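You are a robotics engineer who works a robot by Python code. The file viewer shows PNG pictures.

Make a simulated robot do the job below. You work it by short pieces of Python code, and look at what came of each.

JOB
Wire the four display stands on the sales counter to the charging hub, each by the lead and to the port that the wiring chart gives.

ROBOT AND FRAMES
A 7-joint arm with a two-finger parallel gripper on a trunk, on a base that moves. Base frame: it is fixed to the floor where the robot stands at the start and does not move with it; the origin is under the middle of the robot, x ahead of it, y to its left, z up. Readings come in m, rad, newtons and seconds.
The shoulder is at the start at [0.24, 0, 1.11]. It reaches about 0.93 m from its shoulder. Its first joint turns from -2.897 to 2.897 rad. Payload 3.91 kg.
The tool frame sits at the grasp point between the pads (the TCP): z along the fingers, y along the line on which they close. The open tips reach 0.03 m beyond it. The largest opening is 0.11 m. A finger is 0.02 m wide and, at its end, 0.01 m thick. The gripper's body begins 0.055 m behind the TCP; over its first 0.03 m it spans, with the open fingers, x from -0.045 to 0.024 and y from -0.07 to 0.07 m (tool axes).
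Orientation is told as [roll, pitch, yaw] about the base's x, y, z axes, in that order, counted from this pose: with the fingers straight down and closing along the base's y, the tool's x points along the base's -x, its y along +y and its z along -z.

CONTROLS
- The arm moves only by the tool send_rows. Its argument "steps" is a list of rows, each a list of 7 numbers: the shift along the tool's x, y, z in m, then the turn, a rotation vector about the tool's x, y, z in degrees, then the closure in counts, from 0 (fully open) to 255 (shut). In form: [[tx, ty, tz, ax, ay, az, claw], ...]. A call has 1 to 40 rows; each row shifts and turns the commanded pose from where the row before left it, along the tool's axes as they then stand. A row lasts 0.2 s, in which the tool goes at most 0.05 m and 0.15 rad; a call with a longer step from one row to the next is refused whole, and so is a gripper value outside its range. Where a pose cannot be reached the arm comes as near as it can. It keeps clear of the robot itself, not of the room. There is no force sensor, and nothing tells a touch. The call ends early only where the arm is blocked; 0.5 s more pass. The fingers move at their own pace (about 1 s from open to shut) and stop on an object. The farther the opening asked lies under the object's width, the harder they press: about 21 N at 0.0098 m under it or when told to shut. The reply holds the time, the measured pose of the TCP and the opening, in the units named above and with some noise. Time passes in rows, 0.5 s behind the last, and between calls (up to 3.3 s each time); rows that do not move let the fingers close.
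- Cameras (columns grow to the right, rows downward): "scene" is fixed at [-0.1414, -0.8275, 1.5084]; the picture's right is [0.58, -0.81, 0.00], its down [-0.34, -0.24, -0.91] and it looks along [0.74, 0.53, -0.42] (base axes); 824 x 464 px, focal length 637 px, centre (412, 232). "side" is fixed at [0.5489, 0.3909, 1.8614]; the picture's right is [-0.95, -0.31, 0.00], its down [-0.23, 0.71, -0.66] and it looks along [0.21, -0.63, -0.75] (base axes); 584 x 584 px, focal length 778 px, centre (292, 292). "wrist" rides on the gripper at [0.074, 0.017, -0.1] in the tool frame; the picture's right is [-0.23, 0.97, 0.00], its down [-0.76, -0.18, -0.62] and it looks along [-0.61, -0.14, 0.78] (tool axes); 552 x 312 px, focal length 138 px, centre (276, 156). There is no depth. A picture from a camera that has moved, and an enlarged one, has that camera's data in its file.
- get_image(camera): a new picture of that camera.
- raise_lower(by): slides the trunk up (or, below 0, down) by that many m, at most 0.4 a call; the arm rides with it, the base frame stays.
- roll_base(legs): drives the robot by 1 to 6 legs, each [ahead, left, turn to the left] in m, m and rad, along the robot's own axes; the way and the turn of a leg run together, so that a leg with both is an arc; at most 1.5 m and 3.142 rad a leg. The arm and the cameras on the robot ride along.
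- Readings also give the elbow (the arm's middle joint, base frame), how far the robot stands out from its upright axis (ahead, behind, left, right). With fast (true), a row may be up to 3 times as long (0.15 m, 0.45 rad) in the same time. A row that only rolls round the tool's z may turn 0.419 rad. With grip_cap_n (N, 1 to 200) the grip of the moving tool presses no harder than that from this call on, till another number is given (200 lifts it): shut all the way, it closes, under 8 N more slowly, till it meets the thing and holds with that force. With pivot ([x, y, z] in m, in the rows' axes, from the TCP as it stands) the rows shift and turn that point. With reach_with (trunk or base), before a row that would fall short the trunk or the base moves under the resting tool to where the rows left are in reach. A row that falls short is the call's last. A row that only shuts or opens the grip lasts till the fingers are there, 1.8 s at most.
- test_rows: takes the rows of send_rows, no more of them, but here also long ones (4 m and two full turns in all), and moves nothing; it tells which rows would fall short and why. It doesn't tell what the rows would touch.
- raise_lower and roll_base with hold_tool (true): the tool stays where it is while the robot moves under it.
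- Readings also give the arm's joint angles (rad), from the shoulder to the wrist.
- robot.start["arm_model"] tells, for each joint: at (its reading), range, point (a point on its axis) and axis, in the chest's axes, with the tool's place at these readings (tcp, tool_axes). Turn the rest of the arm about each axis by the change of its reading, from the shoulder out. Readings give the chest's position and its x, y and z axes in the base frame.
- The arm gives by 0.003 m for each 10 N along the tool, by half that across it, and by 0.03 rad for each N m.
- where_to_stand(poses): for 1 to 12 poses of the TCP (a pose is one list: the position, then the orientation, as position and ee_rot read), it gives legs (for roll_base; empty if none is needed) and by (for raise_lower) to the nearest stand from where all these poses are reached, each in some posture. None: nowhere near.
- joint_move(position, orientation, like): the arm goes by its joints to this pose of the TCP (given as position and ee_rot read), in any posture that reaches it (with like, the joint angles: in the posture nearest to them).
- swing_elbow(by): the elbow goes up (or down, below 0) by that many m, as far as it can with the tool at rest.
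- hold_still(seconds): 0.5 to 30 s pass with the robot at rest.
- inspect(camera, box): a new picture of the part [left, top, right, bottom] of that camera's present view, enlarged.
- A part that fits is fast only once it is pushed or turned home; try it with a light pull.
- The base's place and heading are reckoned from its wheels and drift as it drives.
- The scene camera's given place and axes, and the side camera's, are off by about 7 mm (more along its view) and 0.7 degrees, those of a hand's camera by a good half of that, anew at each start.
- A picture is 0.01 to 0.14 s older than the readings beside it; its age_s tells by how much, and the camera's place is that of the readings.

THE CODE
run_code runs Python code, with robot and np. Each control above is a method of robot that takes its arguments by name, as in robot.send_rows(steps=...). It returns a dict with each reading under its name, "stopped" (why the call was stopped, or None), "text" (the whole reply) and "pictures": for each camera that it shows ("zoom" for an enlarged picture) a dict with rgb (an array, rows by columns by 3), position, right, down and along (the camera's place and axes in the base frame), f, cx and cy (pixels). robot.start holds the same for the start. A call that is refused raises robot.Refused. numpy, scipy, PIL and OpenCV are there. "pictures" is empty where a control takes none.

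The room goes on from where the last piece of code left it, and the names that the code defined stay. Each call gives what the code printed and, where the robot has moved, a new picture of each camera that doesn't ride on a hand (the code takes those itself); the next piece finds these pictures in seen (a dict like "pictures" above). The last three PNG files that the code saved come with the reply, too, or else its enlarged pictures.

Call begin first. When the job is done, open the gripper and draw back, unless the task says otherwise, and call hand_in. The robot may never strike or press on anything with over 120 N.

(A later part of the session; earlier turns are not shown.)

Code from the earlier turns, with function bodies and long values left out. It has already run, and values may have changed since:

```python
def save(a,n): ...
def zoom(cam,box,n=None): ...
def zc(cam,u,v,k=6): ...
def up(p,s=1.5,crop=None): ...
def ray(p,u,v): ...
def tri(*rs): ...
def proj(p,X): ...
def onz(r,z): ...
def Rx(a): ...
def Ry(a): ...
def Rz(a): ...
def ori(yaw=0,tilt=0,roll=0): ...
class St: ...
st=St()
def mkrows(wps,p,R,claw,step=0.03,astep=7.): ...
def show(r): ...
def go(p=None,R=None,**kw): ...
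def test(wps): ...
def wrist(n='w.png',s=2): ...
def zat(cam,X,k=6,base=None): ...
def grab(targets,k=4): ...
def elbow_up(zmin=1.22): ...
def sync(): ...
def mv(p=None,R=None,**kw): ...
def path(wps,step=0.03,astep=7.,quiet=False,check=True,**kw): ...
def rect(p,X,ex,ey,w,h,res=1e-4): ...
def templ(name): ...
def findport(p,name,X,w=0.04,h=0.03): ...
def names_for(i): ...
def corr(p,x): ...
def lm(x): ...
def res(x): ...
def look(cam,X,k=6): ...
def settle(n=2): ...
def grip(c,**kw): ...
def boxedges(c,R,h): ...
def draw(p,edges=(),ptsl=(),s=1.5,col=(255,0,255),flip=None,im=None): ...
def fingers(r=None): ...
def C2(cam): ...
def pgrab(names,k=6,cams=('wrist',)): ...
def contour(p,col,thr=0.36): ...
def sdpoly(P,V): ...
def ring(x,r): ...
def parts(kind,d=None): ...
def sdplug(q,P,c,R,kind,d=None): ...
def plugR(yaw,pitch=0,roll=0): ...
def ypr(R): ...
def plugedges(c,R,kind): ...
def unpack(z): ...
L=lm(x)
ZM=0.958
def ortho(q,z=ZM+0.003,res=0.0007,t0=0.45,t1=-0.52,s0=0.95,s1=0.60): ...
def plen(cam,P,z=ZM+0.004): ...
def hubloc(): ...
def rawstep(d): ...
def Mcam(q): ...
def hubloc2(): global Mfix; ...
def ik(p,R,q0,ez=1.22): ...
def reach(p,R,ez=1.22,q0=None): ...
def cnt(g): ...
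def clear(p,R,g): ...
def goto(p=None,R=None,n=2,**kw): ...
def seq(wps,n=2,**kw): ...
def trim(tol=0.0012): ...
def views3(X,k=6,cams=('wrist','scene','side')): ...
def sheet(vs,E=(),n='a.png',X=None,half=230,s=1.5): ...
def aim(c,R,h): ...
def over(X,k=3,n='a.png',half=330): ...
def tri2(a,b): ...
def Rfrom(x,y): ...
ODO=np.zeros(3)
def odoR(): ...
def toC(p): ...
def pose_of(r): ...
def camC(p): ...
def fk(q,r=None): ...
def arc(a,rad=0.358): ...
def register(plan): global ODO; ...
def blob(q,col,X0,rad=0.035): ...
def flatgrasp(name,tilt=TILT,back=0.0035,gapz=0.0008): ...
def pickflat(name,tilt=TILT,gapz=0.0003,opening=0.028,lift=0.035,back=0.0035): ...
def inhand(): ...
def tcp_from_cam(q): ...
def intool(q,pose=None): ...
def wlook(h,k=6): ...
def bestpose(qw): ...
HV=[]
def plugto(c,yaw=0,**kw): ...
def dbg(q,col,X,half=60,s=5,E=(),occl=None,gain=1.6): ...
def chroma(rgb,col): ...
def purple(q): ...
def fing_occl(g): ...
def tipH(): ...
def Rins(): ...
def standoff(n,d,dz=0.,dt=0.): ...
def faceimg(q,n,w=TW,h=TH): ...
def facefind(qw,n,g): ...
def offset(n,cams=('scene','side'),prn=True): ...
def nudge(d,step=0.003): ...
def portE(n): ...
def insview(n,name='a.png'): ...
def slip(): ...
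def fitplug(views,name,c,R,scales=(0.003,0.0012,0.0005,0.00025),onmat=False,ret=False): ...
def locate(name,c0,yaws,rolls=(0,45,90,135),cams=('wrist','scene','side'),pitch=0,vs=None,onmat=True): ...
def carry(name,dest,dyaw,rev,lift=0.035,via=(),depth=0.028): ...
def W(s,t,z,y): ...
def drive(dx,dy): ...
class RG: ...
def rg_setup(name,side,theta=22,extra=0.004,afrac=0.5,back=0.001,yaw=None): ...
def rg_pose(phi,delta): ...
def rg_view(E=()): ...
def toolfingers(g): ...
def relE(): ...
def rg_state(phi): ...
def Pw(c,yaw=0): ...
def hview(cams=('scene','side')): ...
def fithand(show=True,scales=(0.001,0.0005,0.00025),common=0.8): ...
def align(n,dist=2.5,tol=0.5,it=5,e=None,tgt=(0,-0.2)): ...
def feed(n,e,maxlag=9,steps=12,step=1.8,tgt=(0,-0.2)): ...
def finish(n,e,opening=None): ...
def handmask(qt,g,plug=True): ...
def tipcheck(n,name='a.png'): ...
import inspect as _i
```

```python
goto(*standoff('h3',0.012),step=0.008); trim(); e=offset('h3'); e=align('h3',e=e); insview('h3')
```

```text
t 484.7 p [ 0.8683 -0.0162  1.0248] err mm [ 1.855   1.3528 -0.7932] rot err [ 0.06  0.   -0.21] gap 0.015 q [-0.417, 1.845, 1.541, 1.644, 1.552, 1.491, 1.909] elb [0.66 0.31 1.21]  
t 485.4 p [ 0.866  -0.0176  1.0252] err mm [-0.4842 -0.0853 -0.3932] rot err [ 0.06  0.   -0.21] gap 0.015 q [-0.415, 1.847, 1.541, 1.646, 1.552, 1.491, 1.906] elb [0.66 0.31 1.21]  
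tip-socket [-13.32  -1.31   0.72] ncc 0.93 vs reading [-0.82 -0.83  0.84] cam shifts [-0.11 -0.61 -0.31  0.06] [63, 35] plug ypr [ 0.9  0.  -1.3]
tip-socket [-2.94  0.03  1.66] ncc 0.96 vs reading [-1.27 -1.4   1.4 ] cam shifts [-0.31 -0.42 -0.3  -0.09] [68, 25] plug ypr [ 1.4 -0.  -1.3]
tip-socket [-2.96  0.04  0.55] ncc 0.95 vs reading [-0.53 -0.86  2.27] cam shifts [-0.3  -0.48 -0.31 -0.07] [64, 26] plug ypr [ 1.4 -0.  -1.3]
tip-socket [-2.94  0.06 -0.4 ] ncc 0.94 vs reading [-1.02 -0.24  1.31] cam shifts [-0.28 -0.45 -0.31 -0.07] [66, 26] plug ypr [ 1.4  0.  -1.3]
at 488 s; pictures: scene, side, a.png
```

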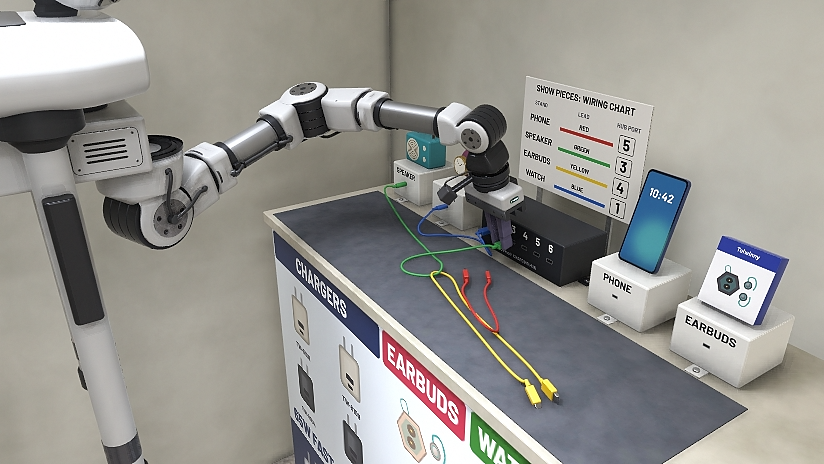

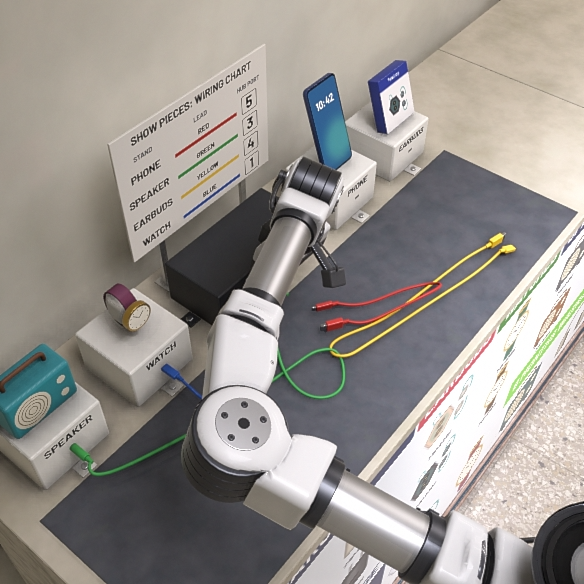

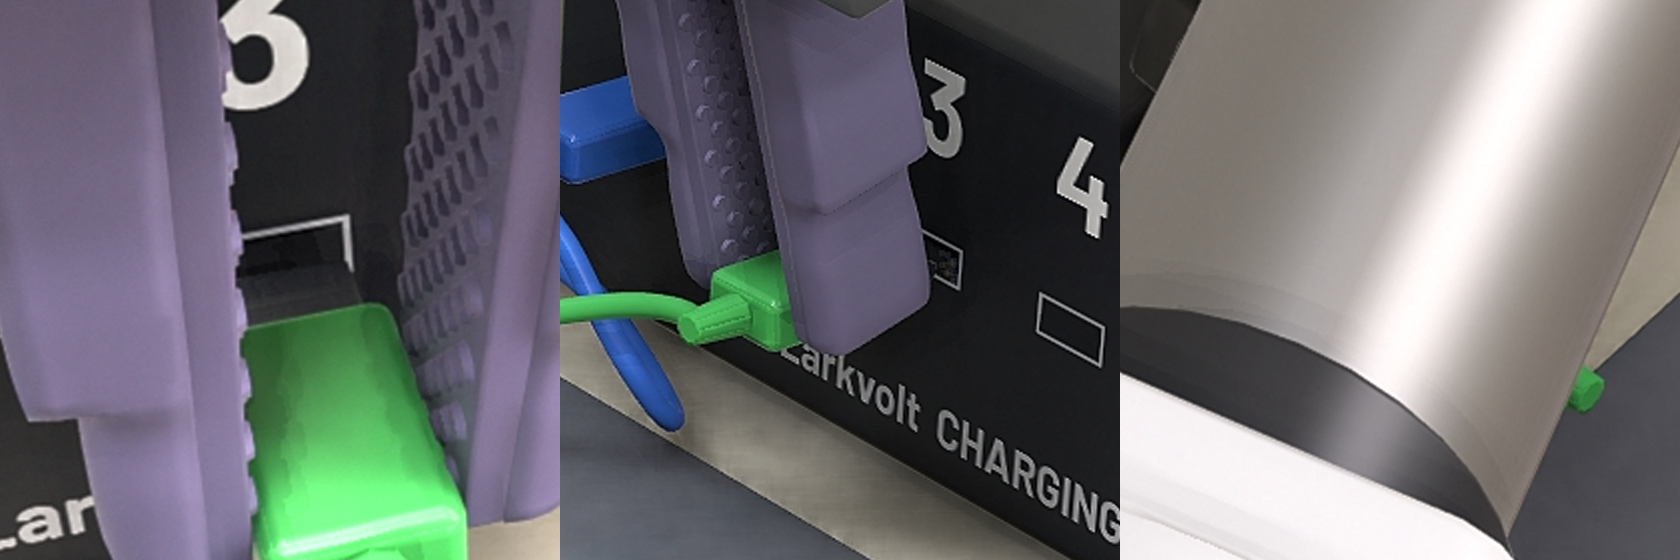

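```python
e=feed('h3',e); insview('h3')
```

```text
aim -1.1 slip 0.08 tip-socket [-1.54 -0.42 -0.38] ncc 0.96 vs reading [-0.52 -0.89  1.49] cam shifts [-0.26 -0.42 -0.34 -0.08] [69, 23] plug ypr [ 1.4 -0.  -1.3]
aim 0.7 slip 0.09 tip-socket [-0.06 -0.06  0.56] ncc 0.95 vs reading [-1.2  -1.2   1.49] cam shifts [-0.32 -0.44 -0.33 -0.11] [69, 20] plug ypr [ 1.4  0.  -1.3]
aim 2.5 slip 0.01 tip-socket [1.66 0.   0.03] ncc 0.95 vs reading [-0.93 -0.3   1.5 ] cam shifts [-0.3  -0.63 -0.5  -0.15] [51, 18] plug ypr [ 1.5 -0.  -1.3]
aim 4.3 slip 0.03 tip-socket [ 3.4  -0.03 -0.06] ncc 0.96 vs reading [-0.93 -0.86  1.93] cam shifts [-0.28 -0.64 -0.44 -0.12] [53, 17] plug ypr [ 1.4 -0.3 -1.3]
aim 6.1 slip 0.05 tip-socket [ 4.19 -0.2   0.05] ncc 0.96 vs reading [-0.98 -0.63  2.08] cam shifts [-0.33 -0.58 -0.4  -0.1 ] [52, 18] plug ypr [ 1.4 -0.4 -1.1]
aim 7.9 slip 0.06 tip-socket [ 4.78 -0.17  0.07] ncc 0.96 vs reading [-0.12 -1.46  1.62] cam shifts [-0.19 -0.62 -0.55 -0.18] [51, 21] plug ypr [ 1.2 -0.7 -1.4]
aim 9.7 slip 0.1 tip-socket [ 5.61 -0.25 -0.  ] ncc 0.96 vs reading [-0.75 -1.26  1.39] cam shifts [-0.26 -0.57 -0.52 -0.12] [52, 23] plug ypr [ 1.3 -1.  -1.3]
aim 11.5 slip 0.08 tip-socket [ 8.32 -0.25 -0.07] ncc 0.95 vs reading [-0.53 -0.67  1.81] cam shifts [-0.26 -0.6  -0.52 -0.14] [50, 19] plug ypr [ 1.4 -0.9 -1.4]
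aim 13.3 slip 0.07 tip-socket [ 9.37 -0.24 -0.09] ncc 0.95 vs reading [-0.33  0.13  1.78] cam shifts [-0.24 -0.6  -0.53 -0.12] [52, 17] plug ypr [ 1.4 -0.9 -1.4]
home
at 496 s; pictures: scene, side, a.png
```

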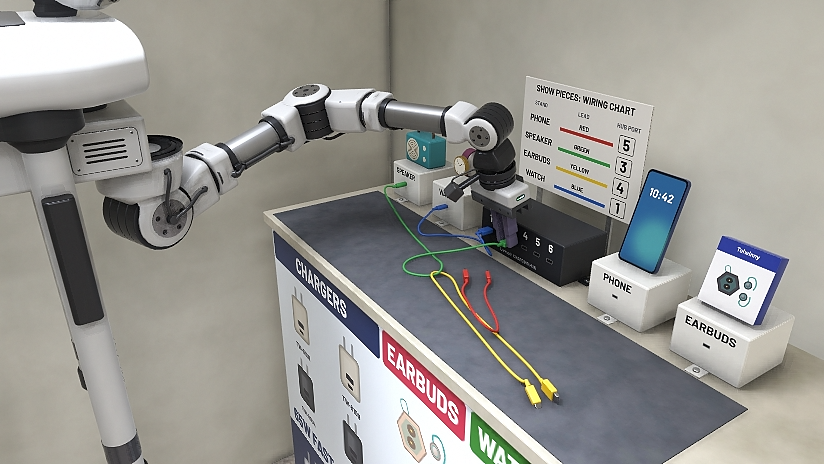

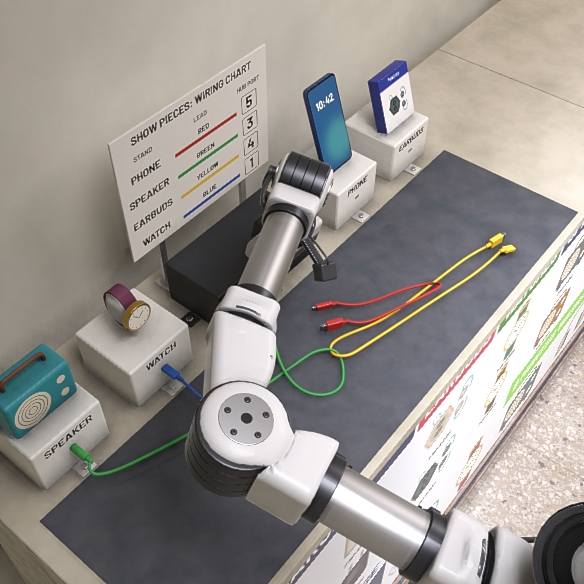

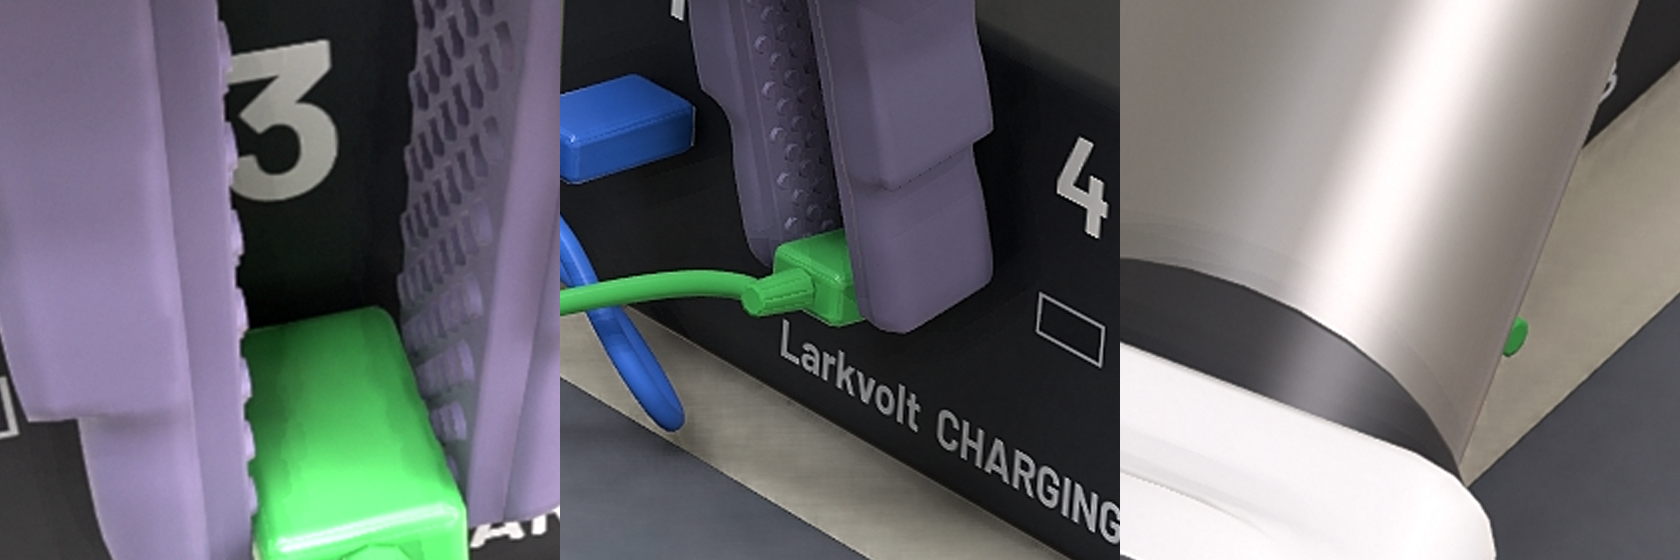

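```python
finish('h3',e); goto(st.p+[-0.03,0,0.03],quiet=True); insview('h3'); wrist()
```

```text
aim 14.4 slip -0.0 tip-socket [ 9.97 -0.23 -0.13] ncc 0.95 vs reading [-0.31  0.05  1.8 ] cam shifts [-0.23 -0.61 -0.51 -0.08] [50, 14] plug ypr [ 1.4 -0.8 -1.3]
aim 11.4 slip 0.04 tip-socket [10.03 -0.29 -0.06] ncc 0.95 vs reading [-0.41  0.5   2.04] cam shifts [-0.31 -0.58 -0.49 -0.04] [52, 12] plug ypr [ 1.2 -0.4 -1.5]
aim 7.4 slip 0.07 tip-socket [ 9.55 -0.26  0.3 ] ncc 0.95 vs reading [-0.61 -0.69  2.39] cam shifts [-0.05 -0.47] [62] plug ypr [ 1.3  0.4 -1.8]
aim 9.4 slip 0.07 tip-socket [ 9.54 -0.28  0.3 ] ncc 0.95 vs reading [-0.69 -1.17  1.9 ] cam shifts [-0.02 -0.42] [64] plug ypr [ 1.1 -0.1 -1.7]
gap 0.0209
t 502.8 p [ 0.8775 -0.0155  1.0531] err mm [-1.0243  0.4513  1.2851] rot err [-0.33  0.06 -0.04] gap 0.0209 q [-0.403, 1.874, 1.511, 1.576, 1.515, 1.518, 1.957] elb [0.65 0.3  1.22]
at 504 s; pictures: scene, side, a.png, w.png
```

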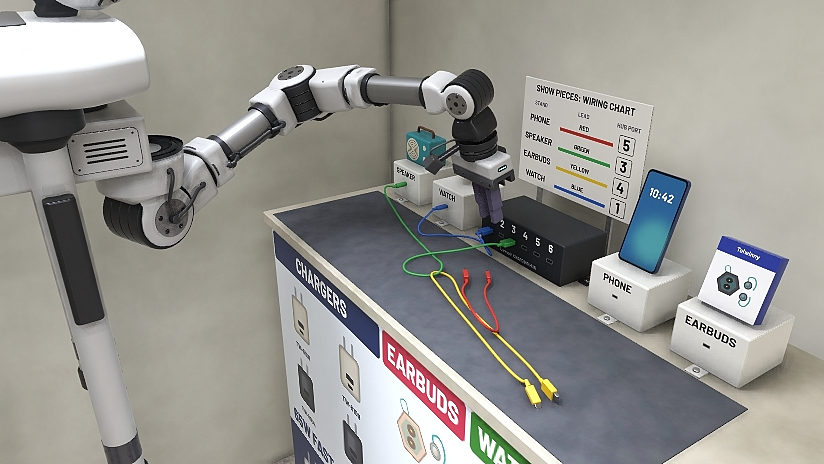

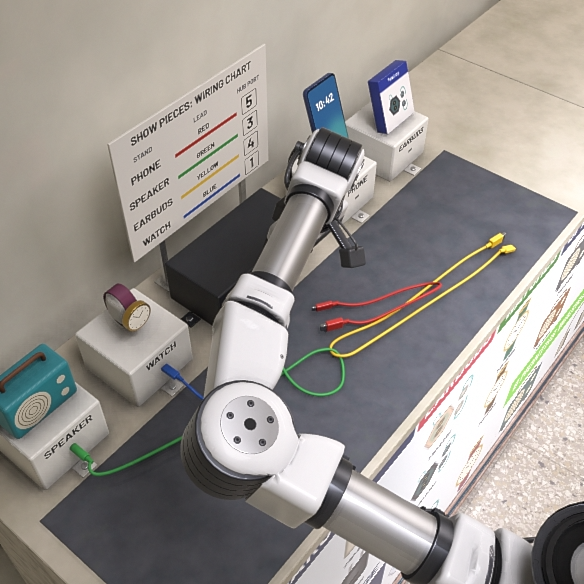

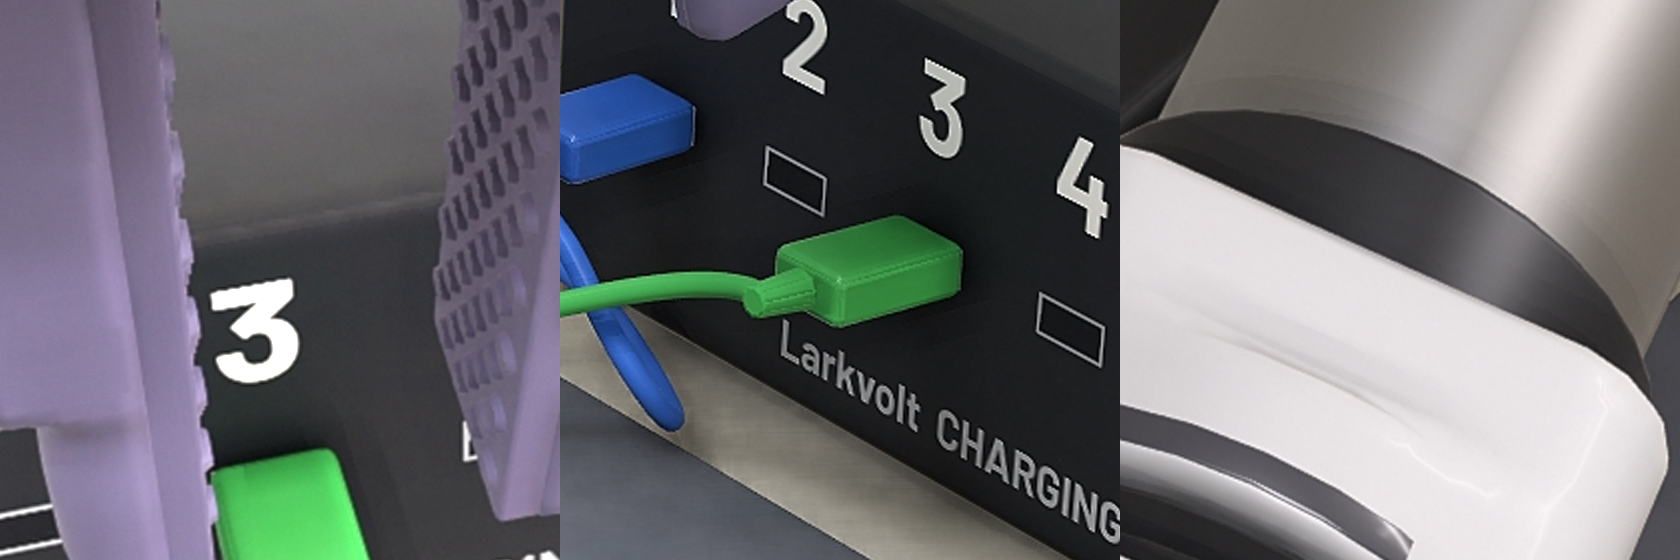

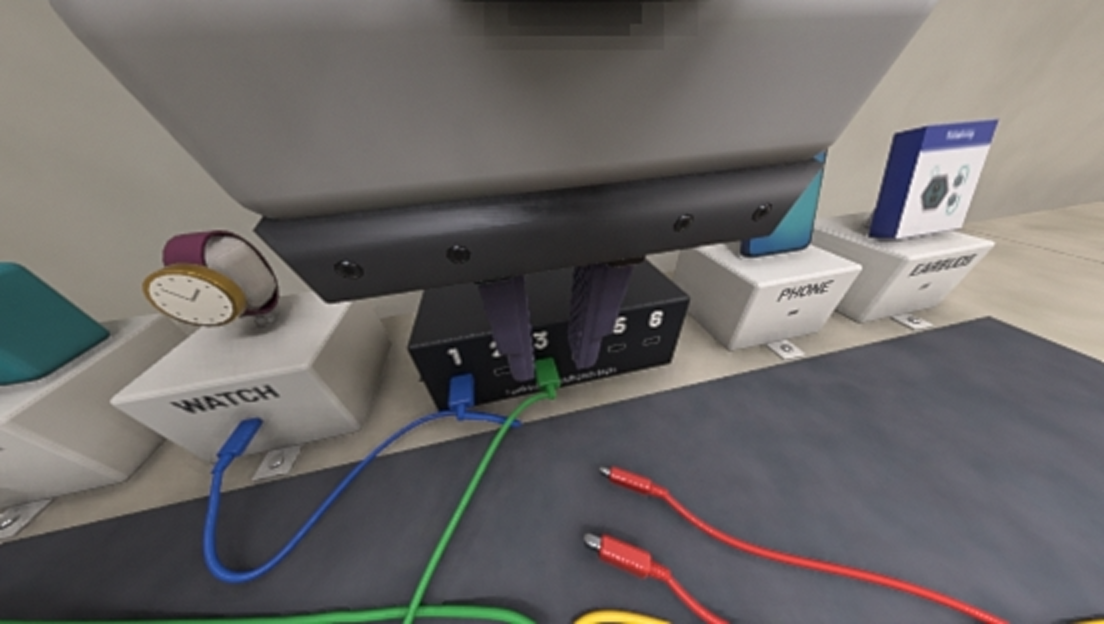

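```python
grip(cnt(0.045))
goto(np.array([0.76,-0.12,1.10]),ori(0,0),quiet=True); elbow_up(1.2)
wrist()
over([0.74,-0.15,ZM],2.5,'a.png',half=400)
over([0.745,0.01,ZM],6,'b.png',half=330)
pass
```

```text
gap 0.0447
at 506 s; pictures: scene, side, w.png, a.png, b.png
```

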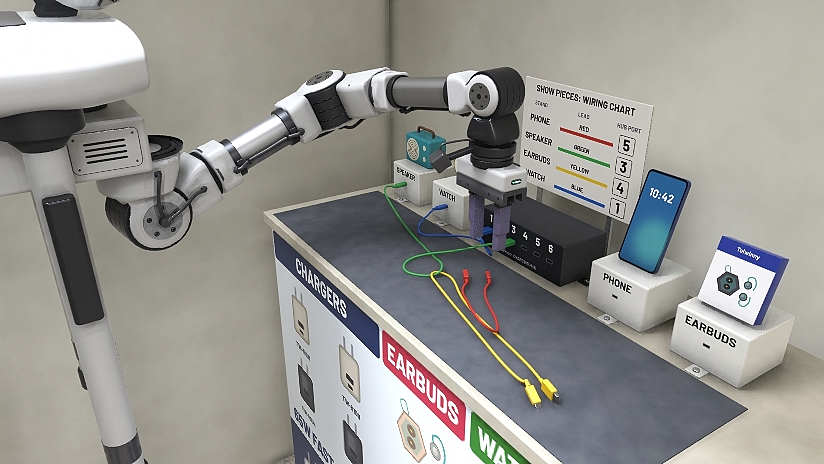

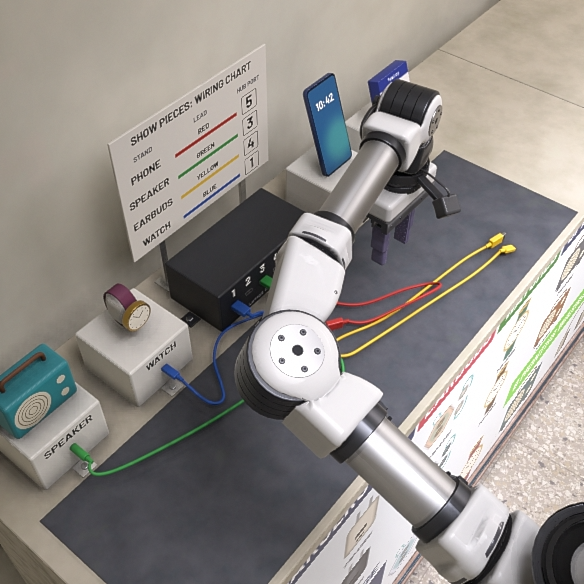

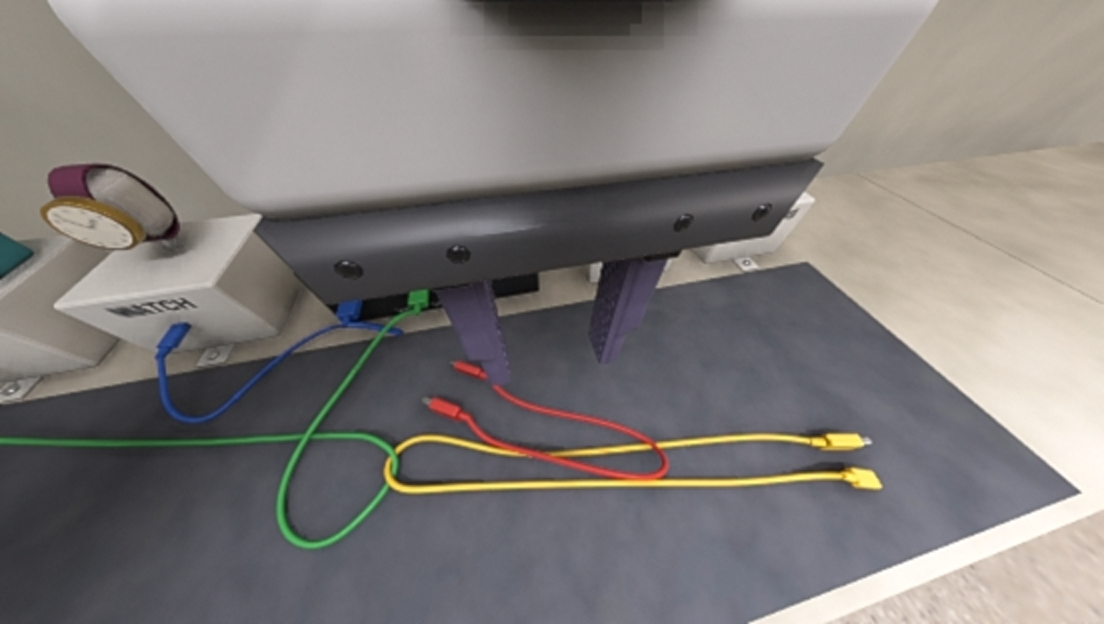

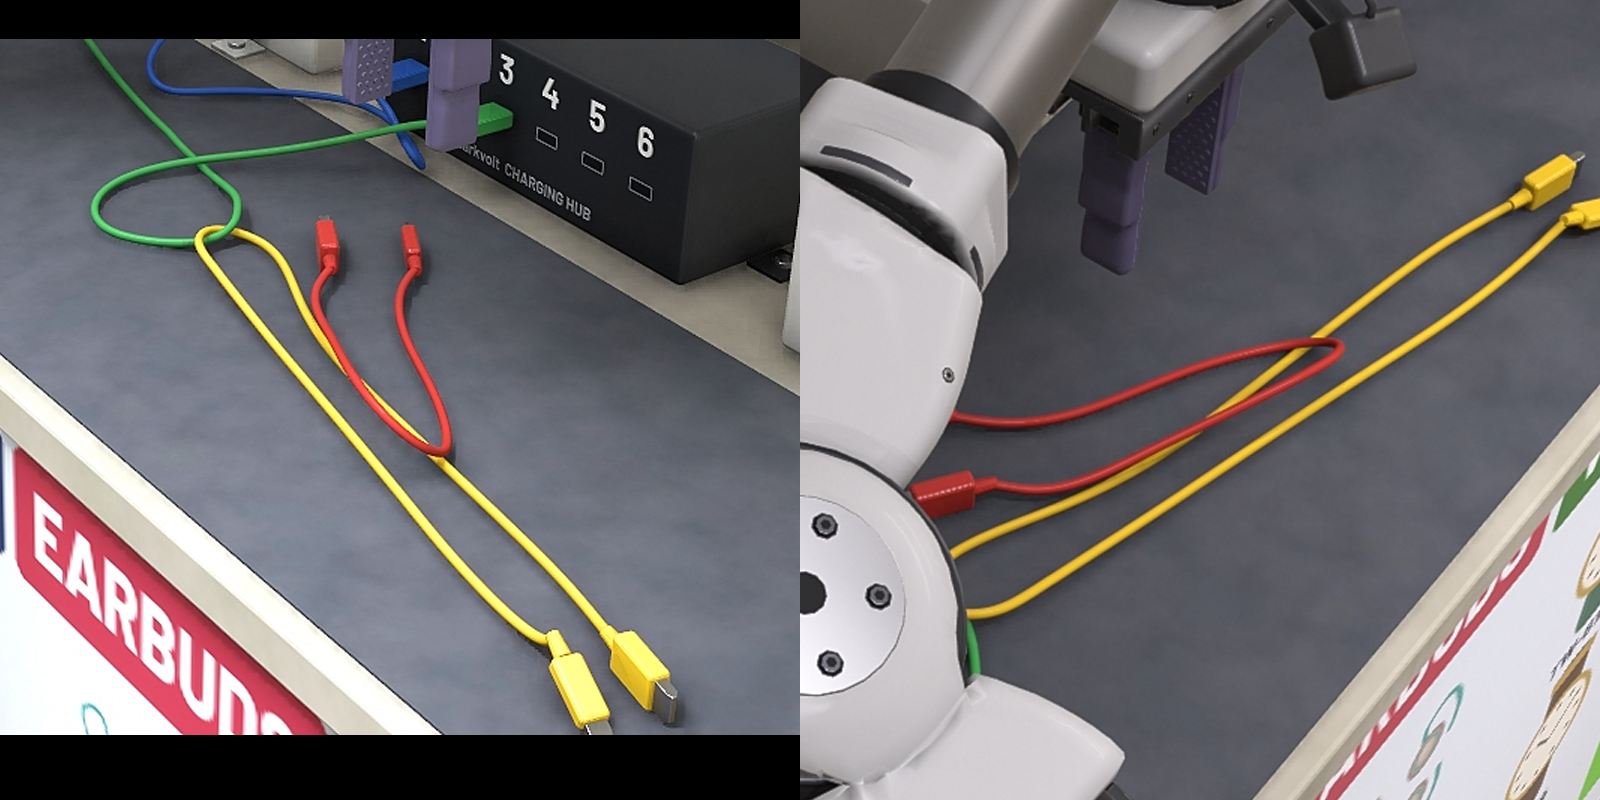

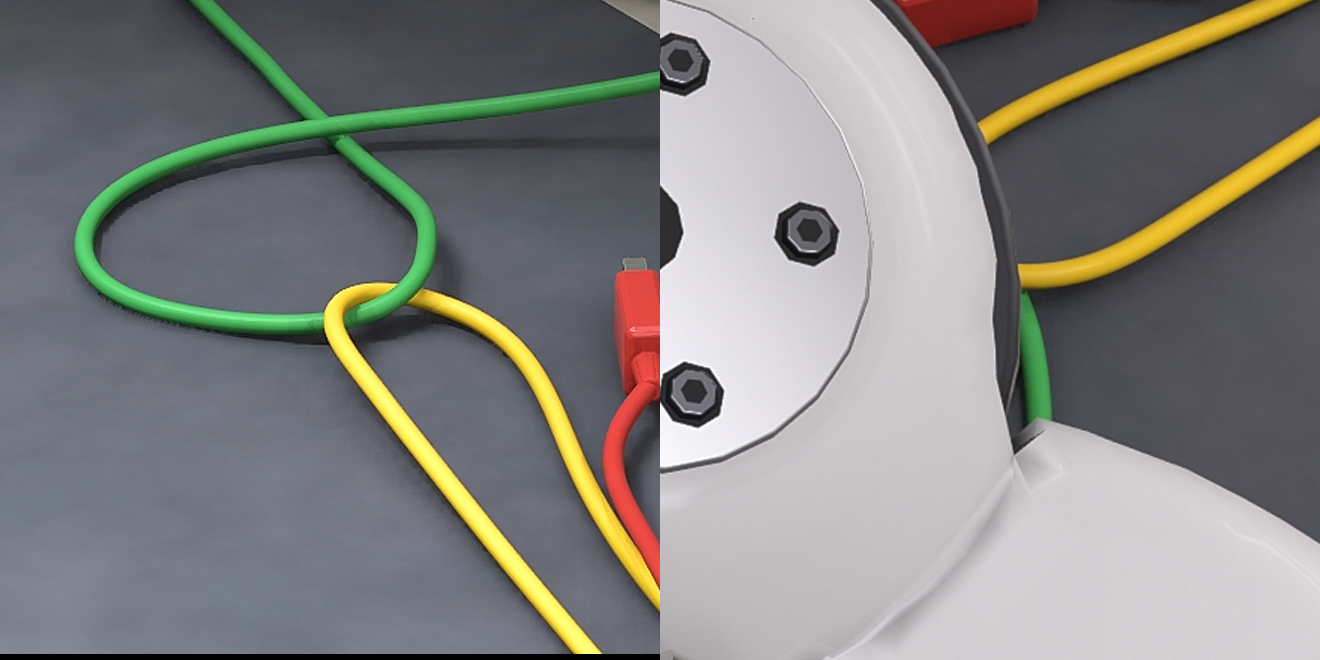

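```python
print(st.last['robot x, y, heading'], list(L.keys()))
goto(np.array([0.76,0.03,1.12]),ori(0,0),quiet=True)
drive(0,-0.22)
grip(0)
register([(np.array([0.83,-0.09,1.06]),ori(-15,20),['h4','h5','h6']),(np.array([0.83,-0.07,1.06]),ori(10,20),['h4','h5','h6']),(np.array([0.83,-0.258,1.05]),ori(0,20),['pho']),(np.array([0.83,-0.41,1.05]),ori(-5,20),['ear'])])
print(st.last['joint angles'],ODO)
```

```text
[0.1499, 0.1507, -0.357] ['h1', 'h2', 'h3', 'h4', 'h5', 'h6', 'spk', 'wat', 'pho', 'ear']
None shoulder [ 0.3282 -0.0152  1.1106] tcp [ 0.7618 -0.1872  1.1228] [0.078, -0.0495, -0.361]
gap 0.1101
h4 0.83 [ 0.   1.6 -1. ] | h5 0.86 [ 0.   1.5 -1. ] | h6 0.85 [ 0.   1.4 -1. ] | 
h4 0.85 [ 0.   1.8 -0.8] | h5 0.84 [ 0.   1.7 -0.7] | h6 0.84 [ 0.   1.7 -0.6] | 
pho 0.97 [0.  1.  0.3] | 
ear 0.97 [0.  0.9 0.2] | 
change [ 1.2981 -1.0063] -0.1653148617797586 rms 0.2406152064572891
[0.016, 1.871, 1.566, 1.403, 1.611, 1.541, 1.808] [-0.0001 -0.0005 -0.0028]
at 521 s; pictures: scene, side, 1416_zoom.png, 1421_zoom.png, 1426_zoom.png
```

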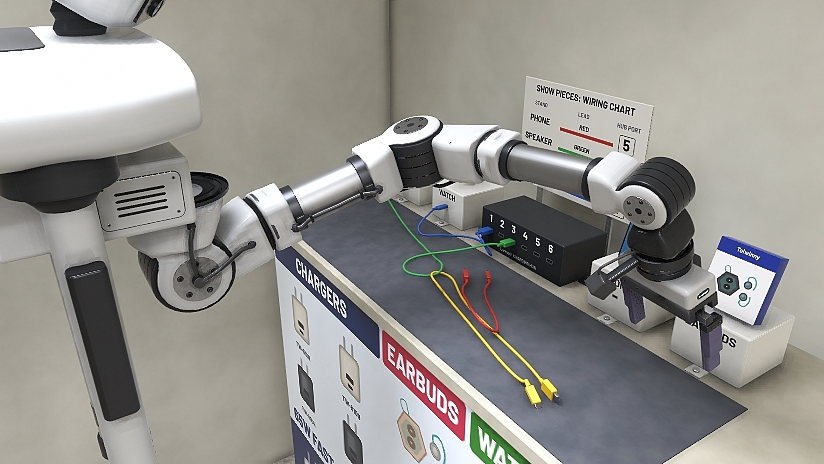

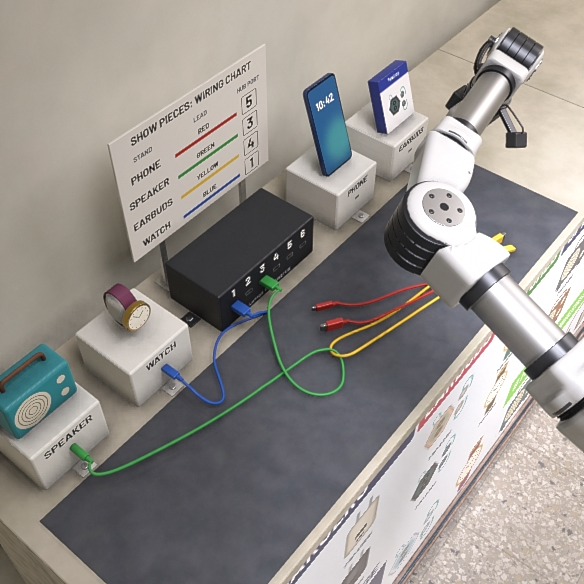

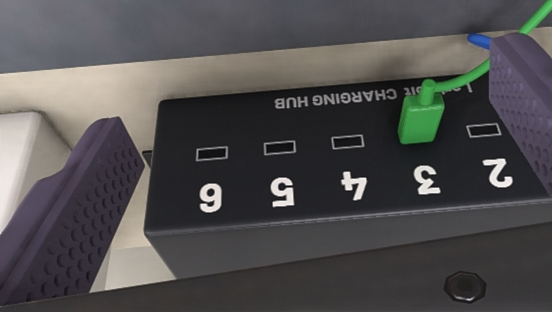

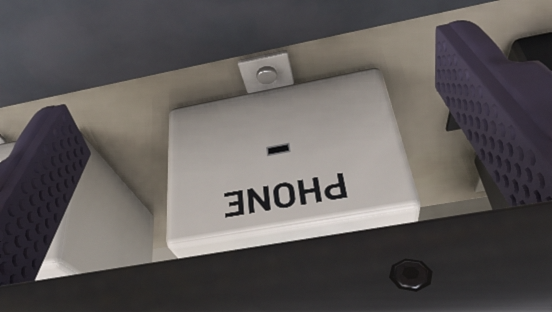

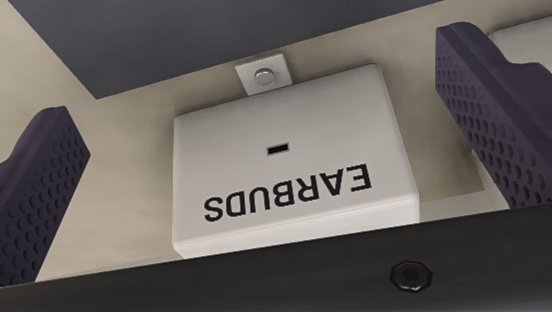

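```python
grip(cnt(0.05))
seq([(np.array([0.80,-0.25,1.06]),ori(20,0)),(np.array([0.808,-0.06,1.035]),ori(50,0))]); elbow_up(1.2); settle(1)
ims=[locate('rC',[0.822,-0.056,ZM+0.006],[56],(90,)),locate('rA',[0.787,-0.037,ZM+0.008],[56],(90,))]
save(np.vstack(ims),'a.png'); wrist()
```

```text
gap 0.0499
t 525.1 p [ 0.8092 -0.06    1.0352] err mm [ 1.2369 -0.0241  0.2   ] rot err [-0.28  0.38 -0.08] gap 0.0499 q [-0.841, 1.784, 1.408, 1.812, 1.318, 1.674, 1.272] elb [0.59 0.22 1.2 ]  
rC [ 0.8218 -0.0557  0.9642] [56.   0.  77.6] [146, 87, 50] [ 0.  -0.2 -0.1 -0.3 -0.4 -0.1]
rA [ 0.7874 -0.0363  0.9659] [57.5 -0.2 88.6] [114, 74, 37] [-0.4 -0.1  0.1 -0.  -0.6  0.2]
at 527 s; pictures: scene, side, a.png, w.png
```

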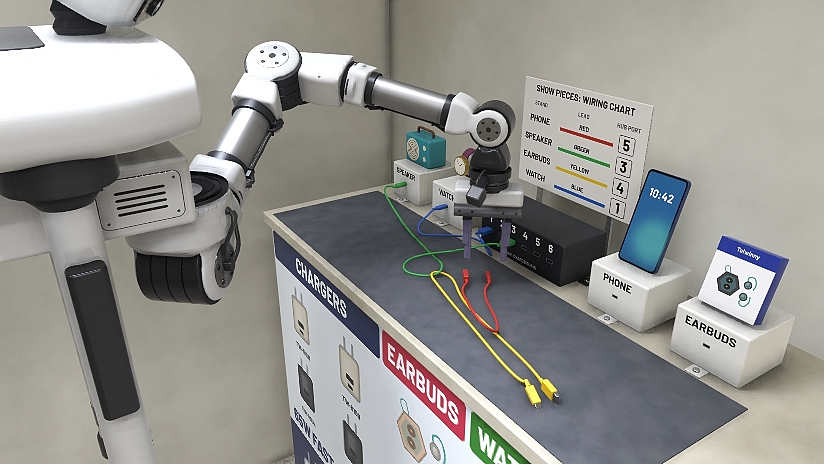

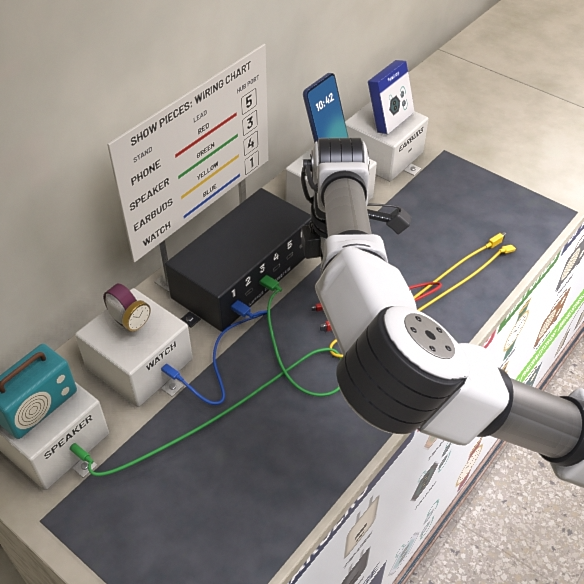

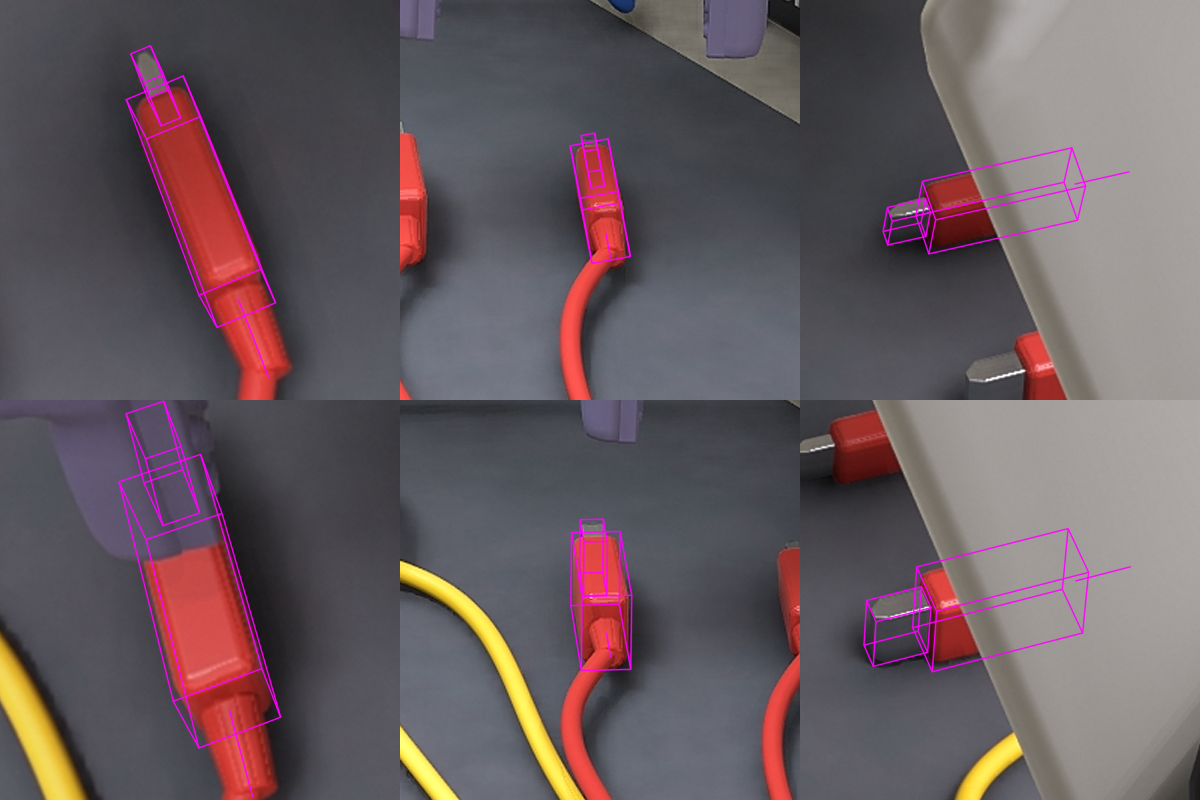

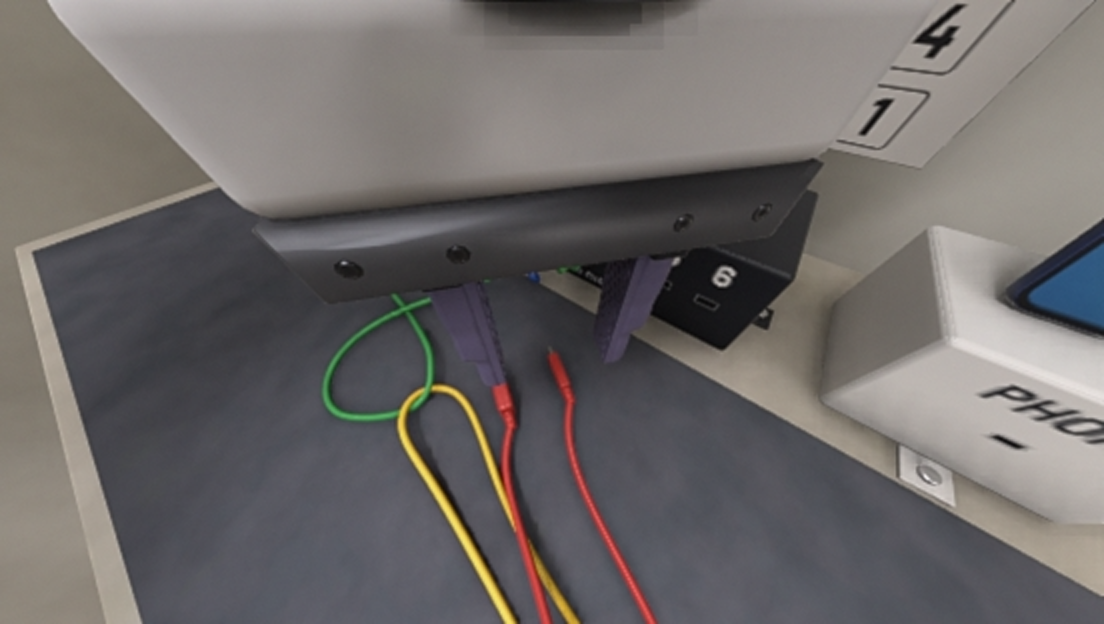

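```python
carry('rC',(0.825,-0.28),20,False,via=[([0.83,-0.17,ZM+0.04],40)])
grip(cnt(0.045)); settle(1)
over([0.78,-0.17,ZM],2.5,'a.png',half=400); wrist()
```

```text
[ -1.   73.5 106.5]
gap 0.0208
t 528.4 p [ 0.822  -0.0528  1.0207] err mm [ 4.95   -0.2911  0.117 ] rot err [-0.12  0.13 -0.26] gap 0.0208 q [-0.979, 1.997, 1.573, 1.932, 1.239, 1.218, 1.234] elb [0.54 0.24 1.26]  
t 529.2 p [ 0.8175 -0.0514  1.0196] err mm [ 0.4583  1.0962 -0.983 ] rot err [-0.22 -0.02  0.14] gap 0.0208 q [-0.99, 1.967, 1.545, 1.948, 1.265, 1.246, 1.208] elb [0.54 0.24 1.25]  
t 530.4 p [ 0.8148 -0.0522  0.9923] err mm [-2.2284  0.283   1.717 ] rot err [-0.22 -0.02  0.14] gap 0.0208 q [-0.984, 1.885, 1.562, 1.976, 1.358, 1.255, 1.171] elb [0.55 0.25 1.22]  
gap 0.006
t 535.3 p [ 0.8247 -0.2785  1.0272] err mm [-0.311   1.4849  0.7   ] rot err [ 0.13 -0.2   0.01] gap 0.0059 q [-0.283, 1.868, 1.569, 1.51, 1.278, 1.59, 1.567] elb [0.67 0.05 1.22]  
t 536.0 p [ 0.8231 -0.2796  1.0275] err mm [-1.9428  0.4327  1.    ] rot err [ 0.13 -0.2   0.01] gap 0.0059 q [-0.281, 1.868, 1.569, 1.511, 1.278, 1.59, 1.564] elb [0.67 0.05 1.22]  
t 537.5 p [ 0.822  -0.2812  0.9917] err mm [-3.0445 -1.1662  0.2   ] rot err [ 0.02 -0.23  0.01] gap 0.0059 q [-0.283, 1.826, 1.609, 1.541, 1.318, 1.541, 1.546] elb [0.68 0.05 1.2 ]  
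gap 0.0179
gap 0.0451
at 541 s; pictures: scene, side, a.png, w.png
```

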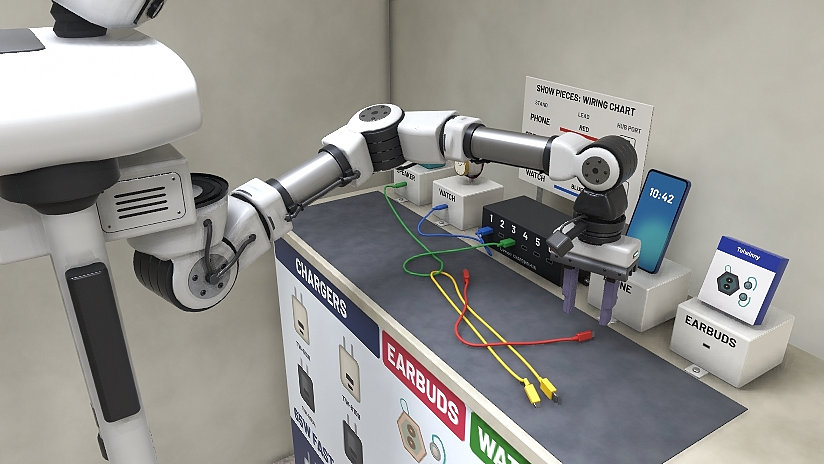

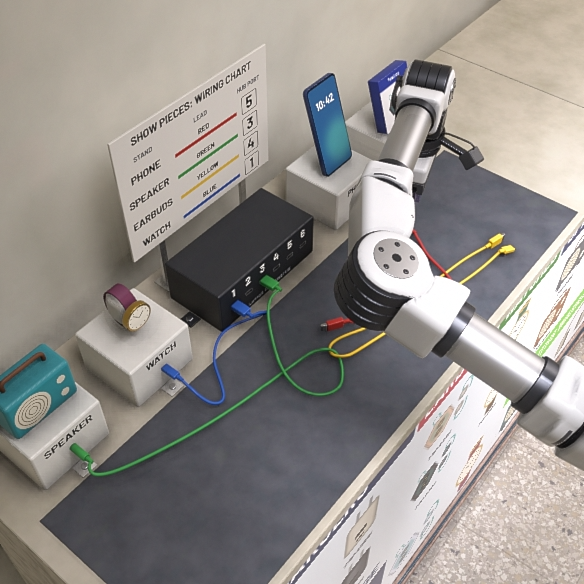

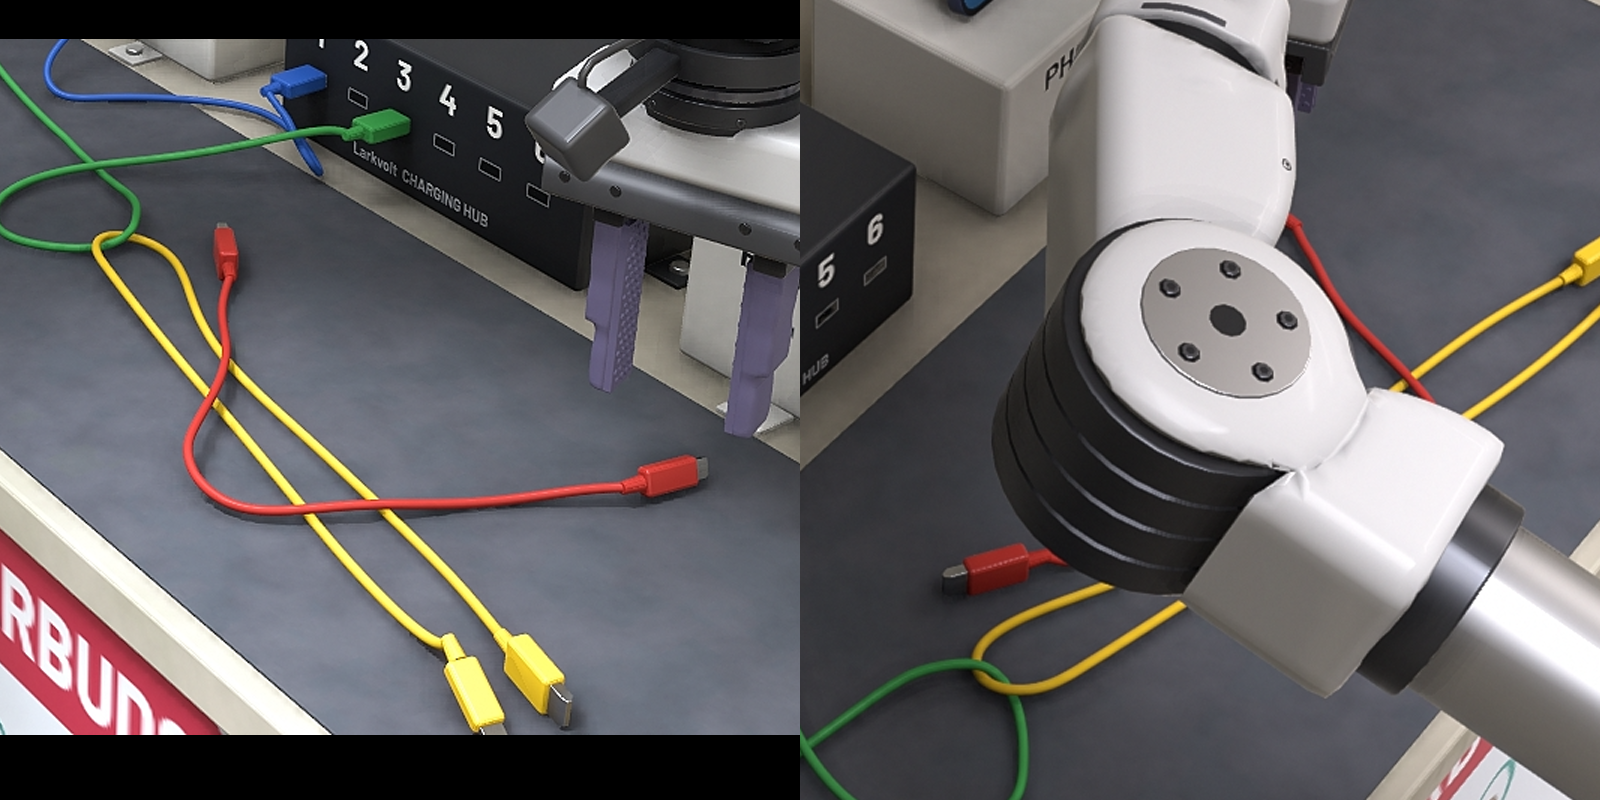

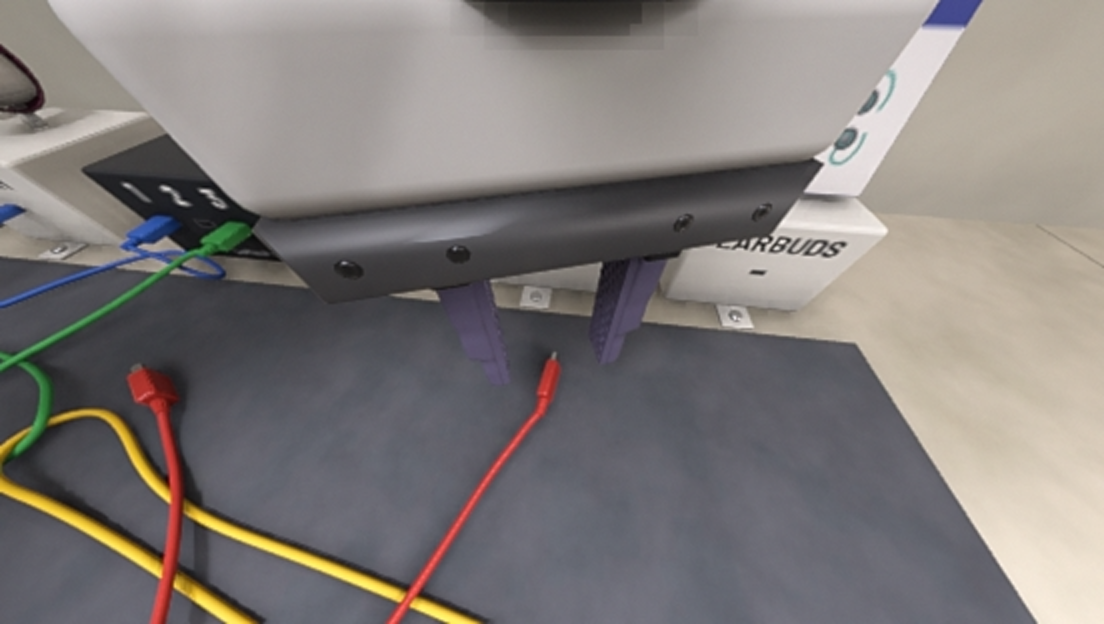

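```python
im=locate('rC',[0.825,-0.28,ZM+0.006],[0,15],(90,)); save(im,'a.png')
```

```text
rC [ 0.8253 -0.2791  0.9647] [-7.6 -2.6 72.9] [167, 173, 20] [ 1.1 -0.8  0.3 -0.1 -0.5 -0.1]
at 541 s; pictures: a.png
```

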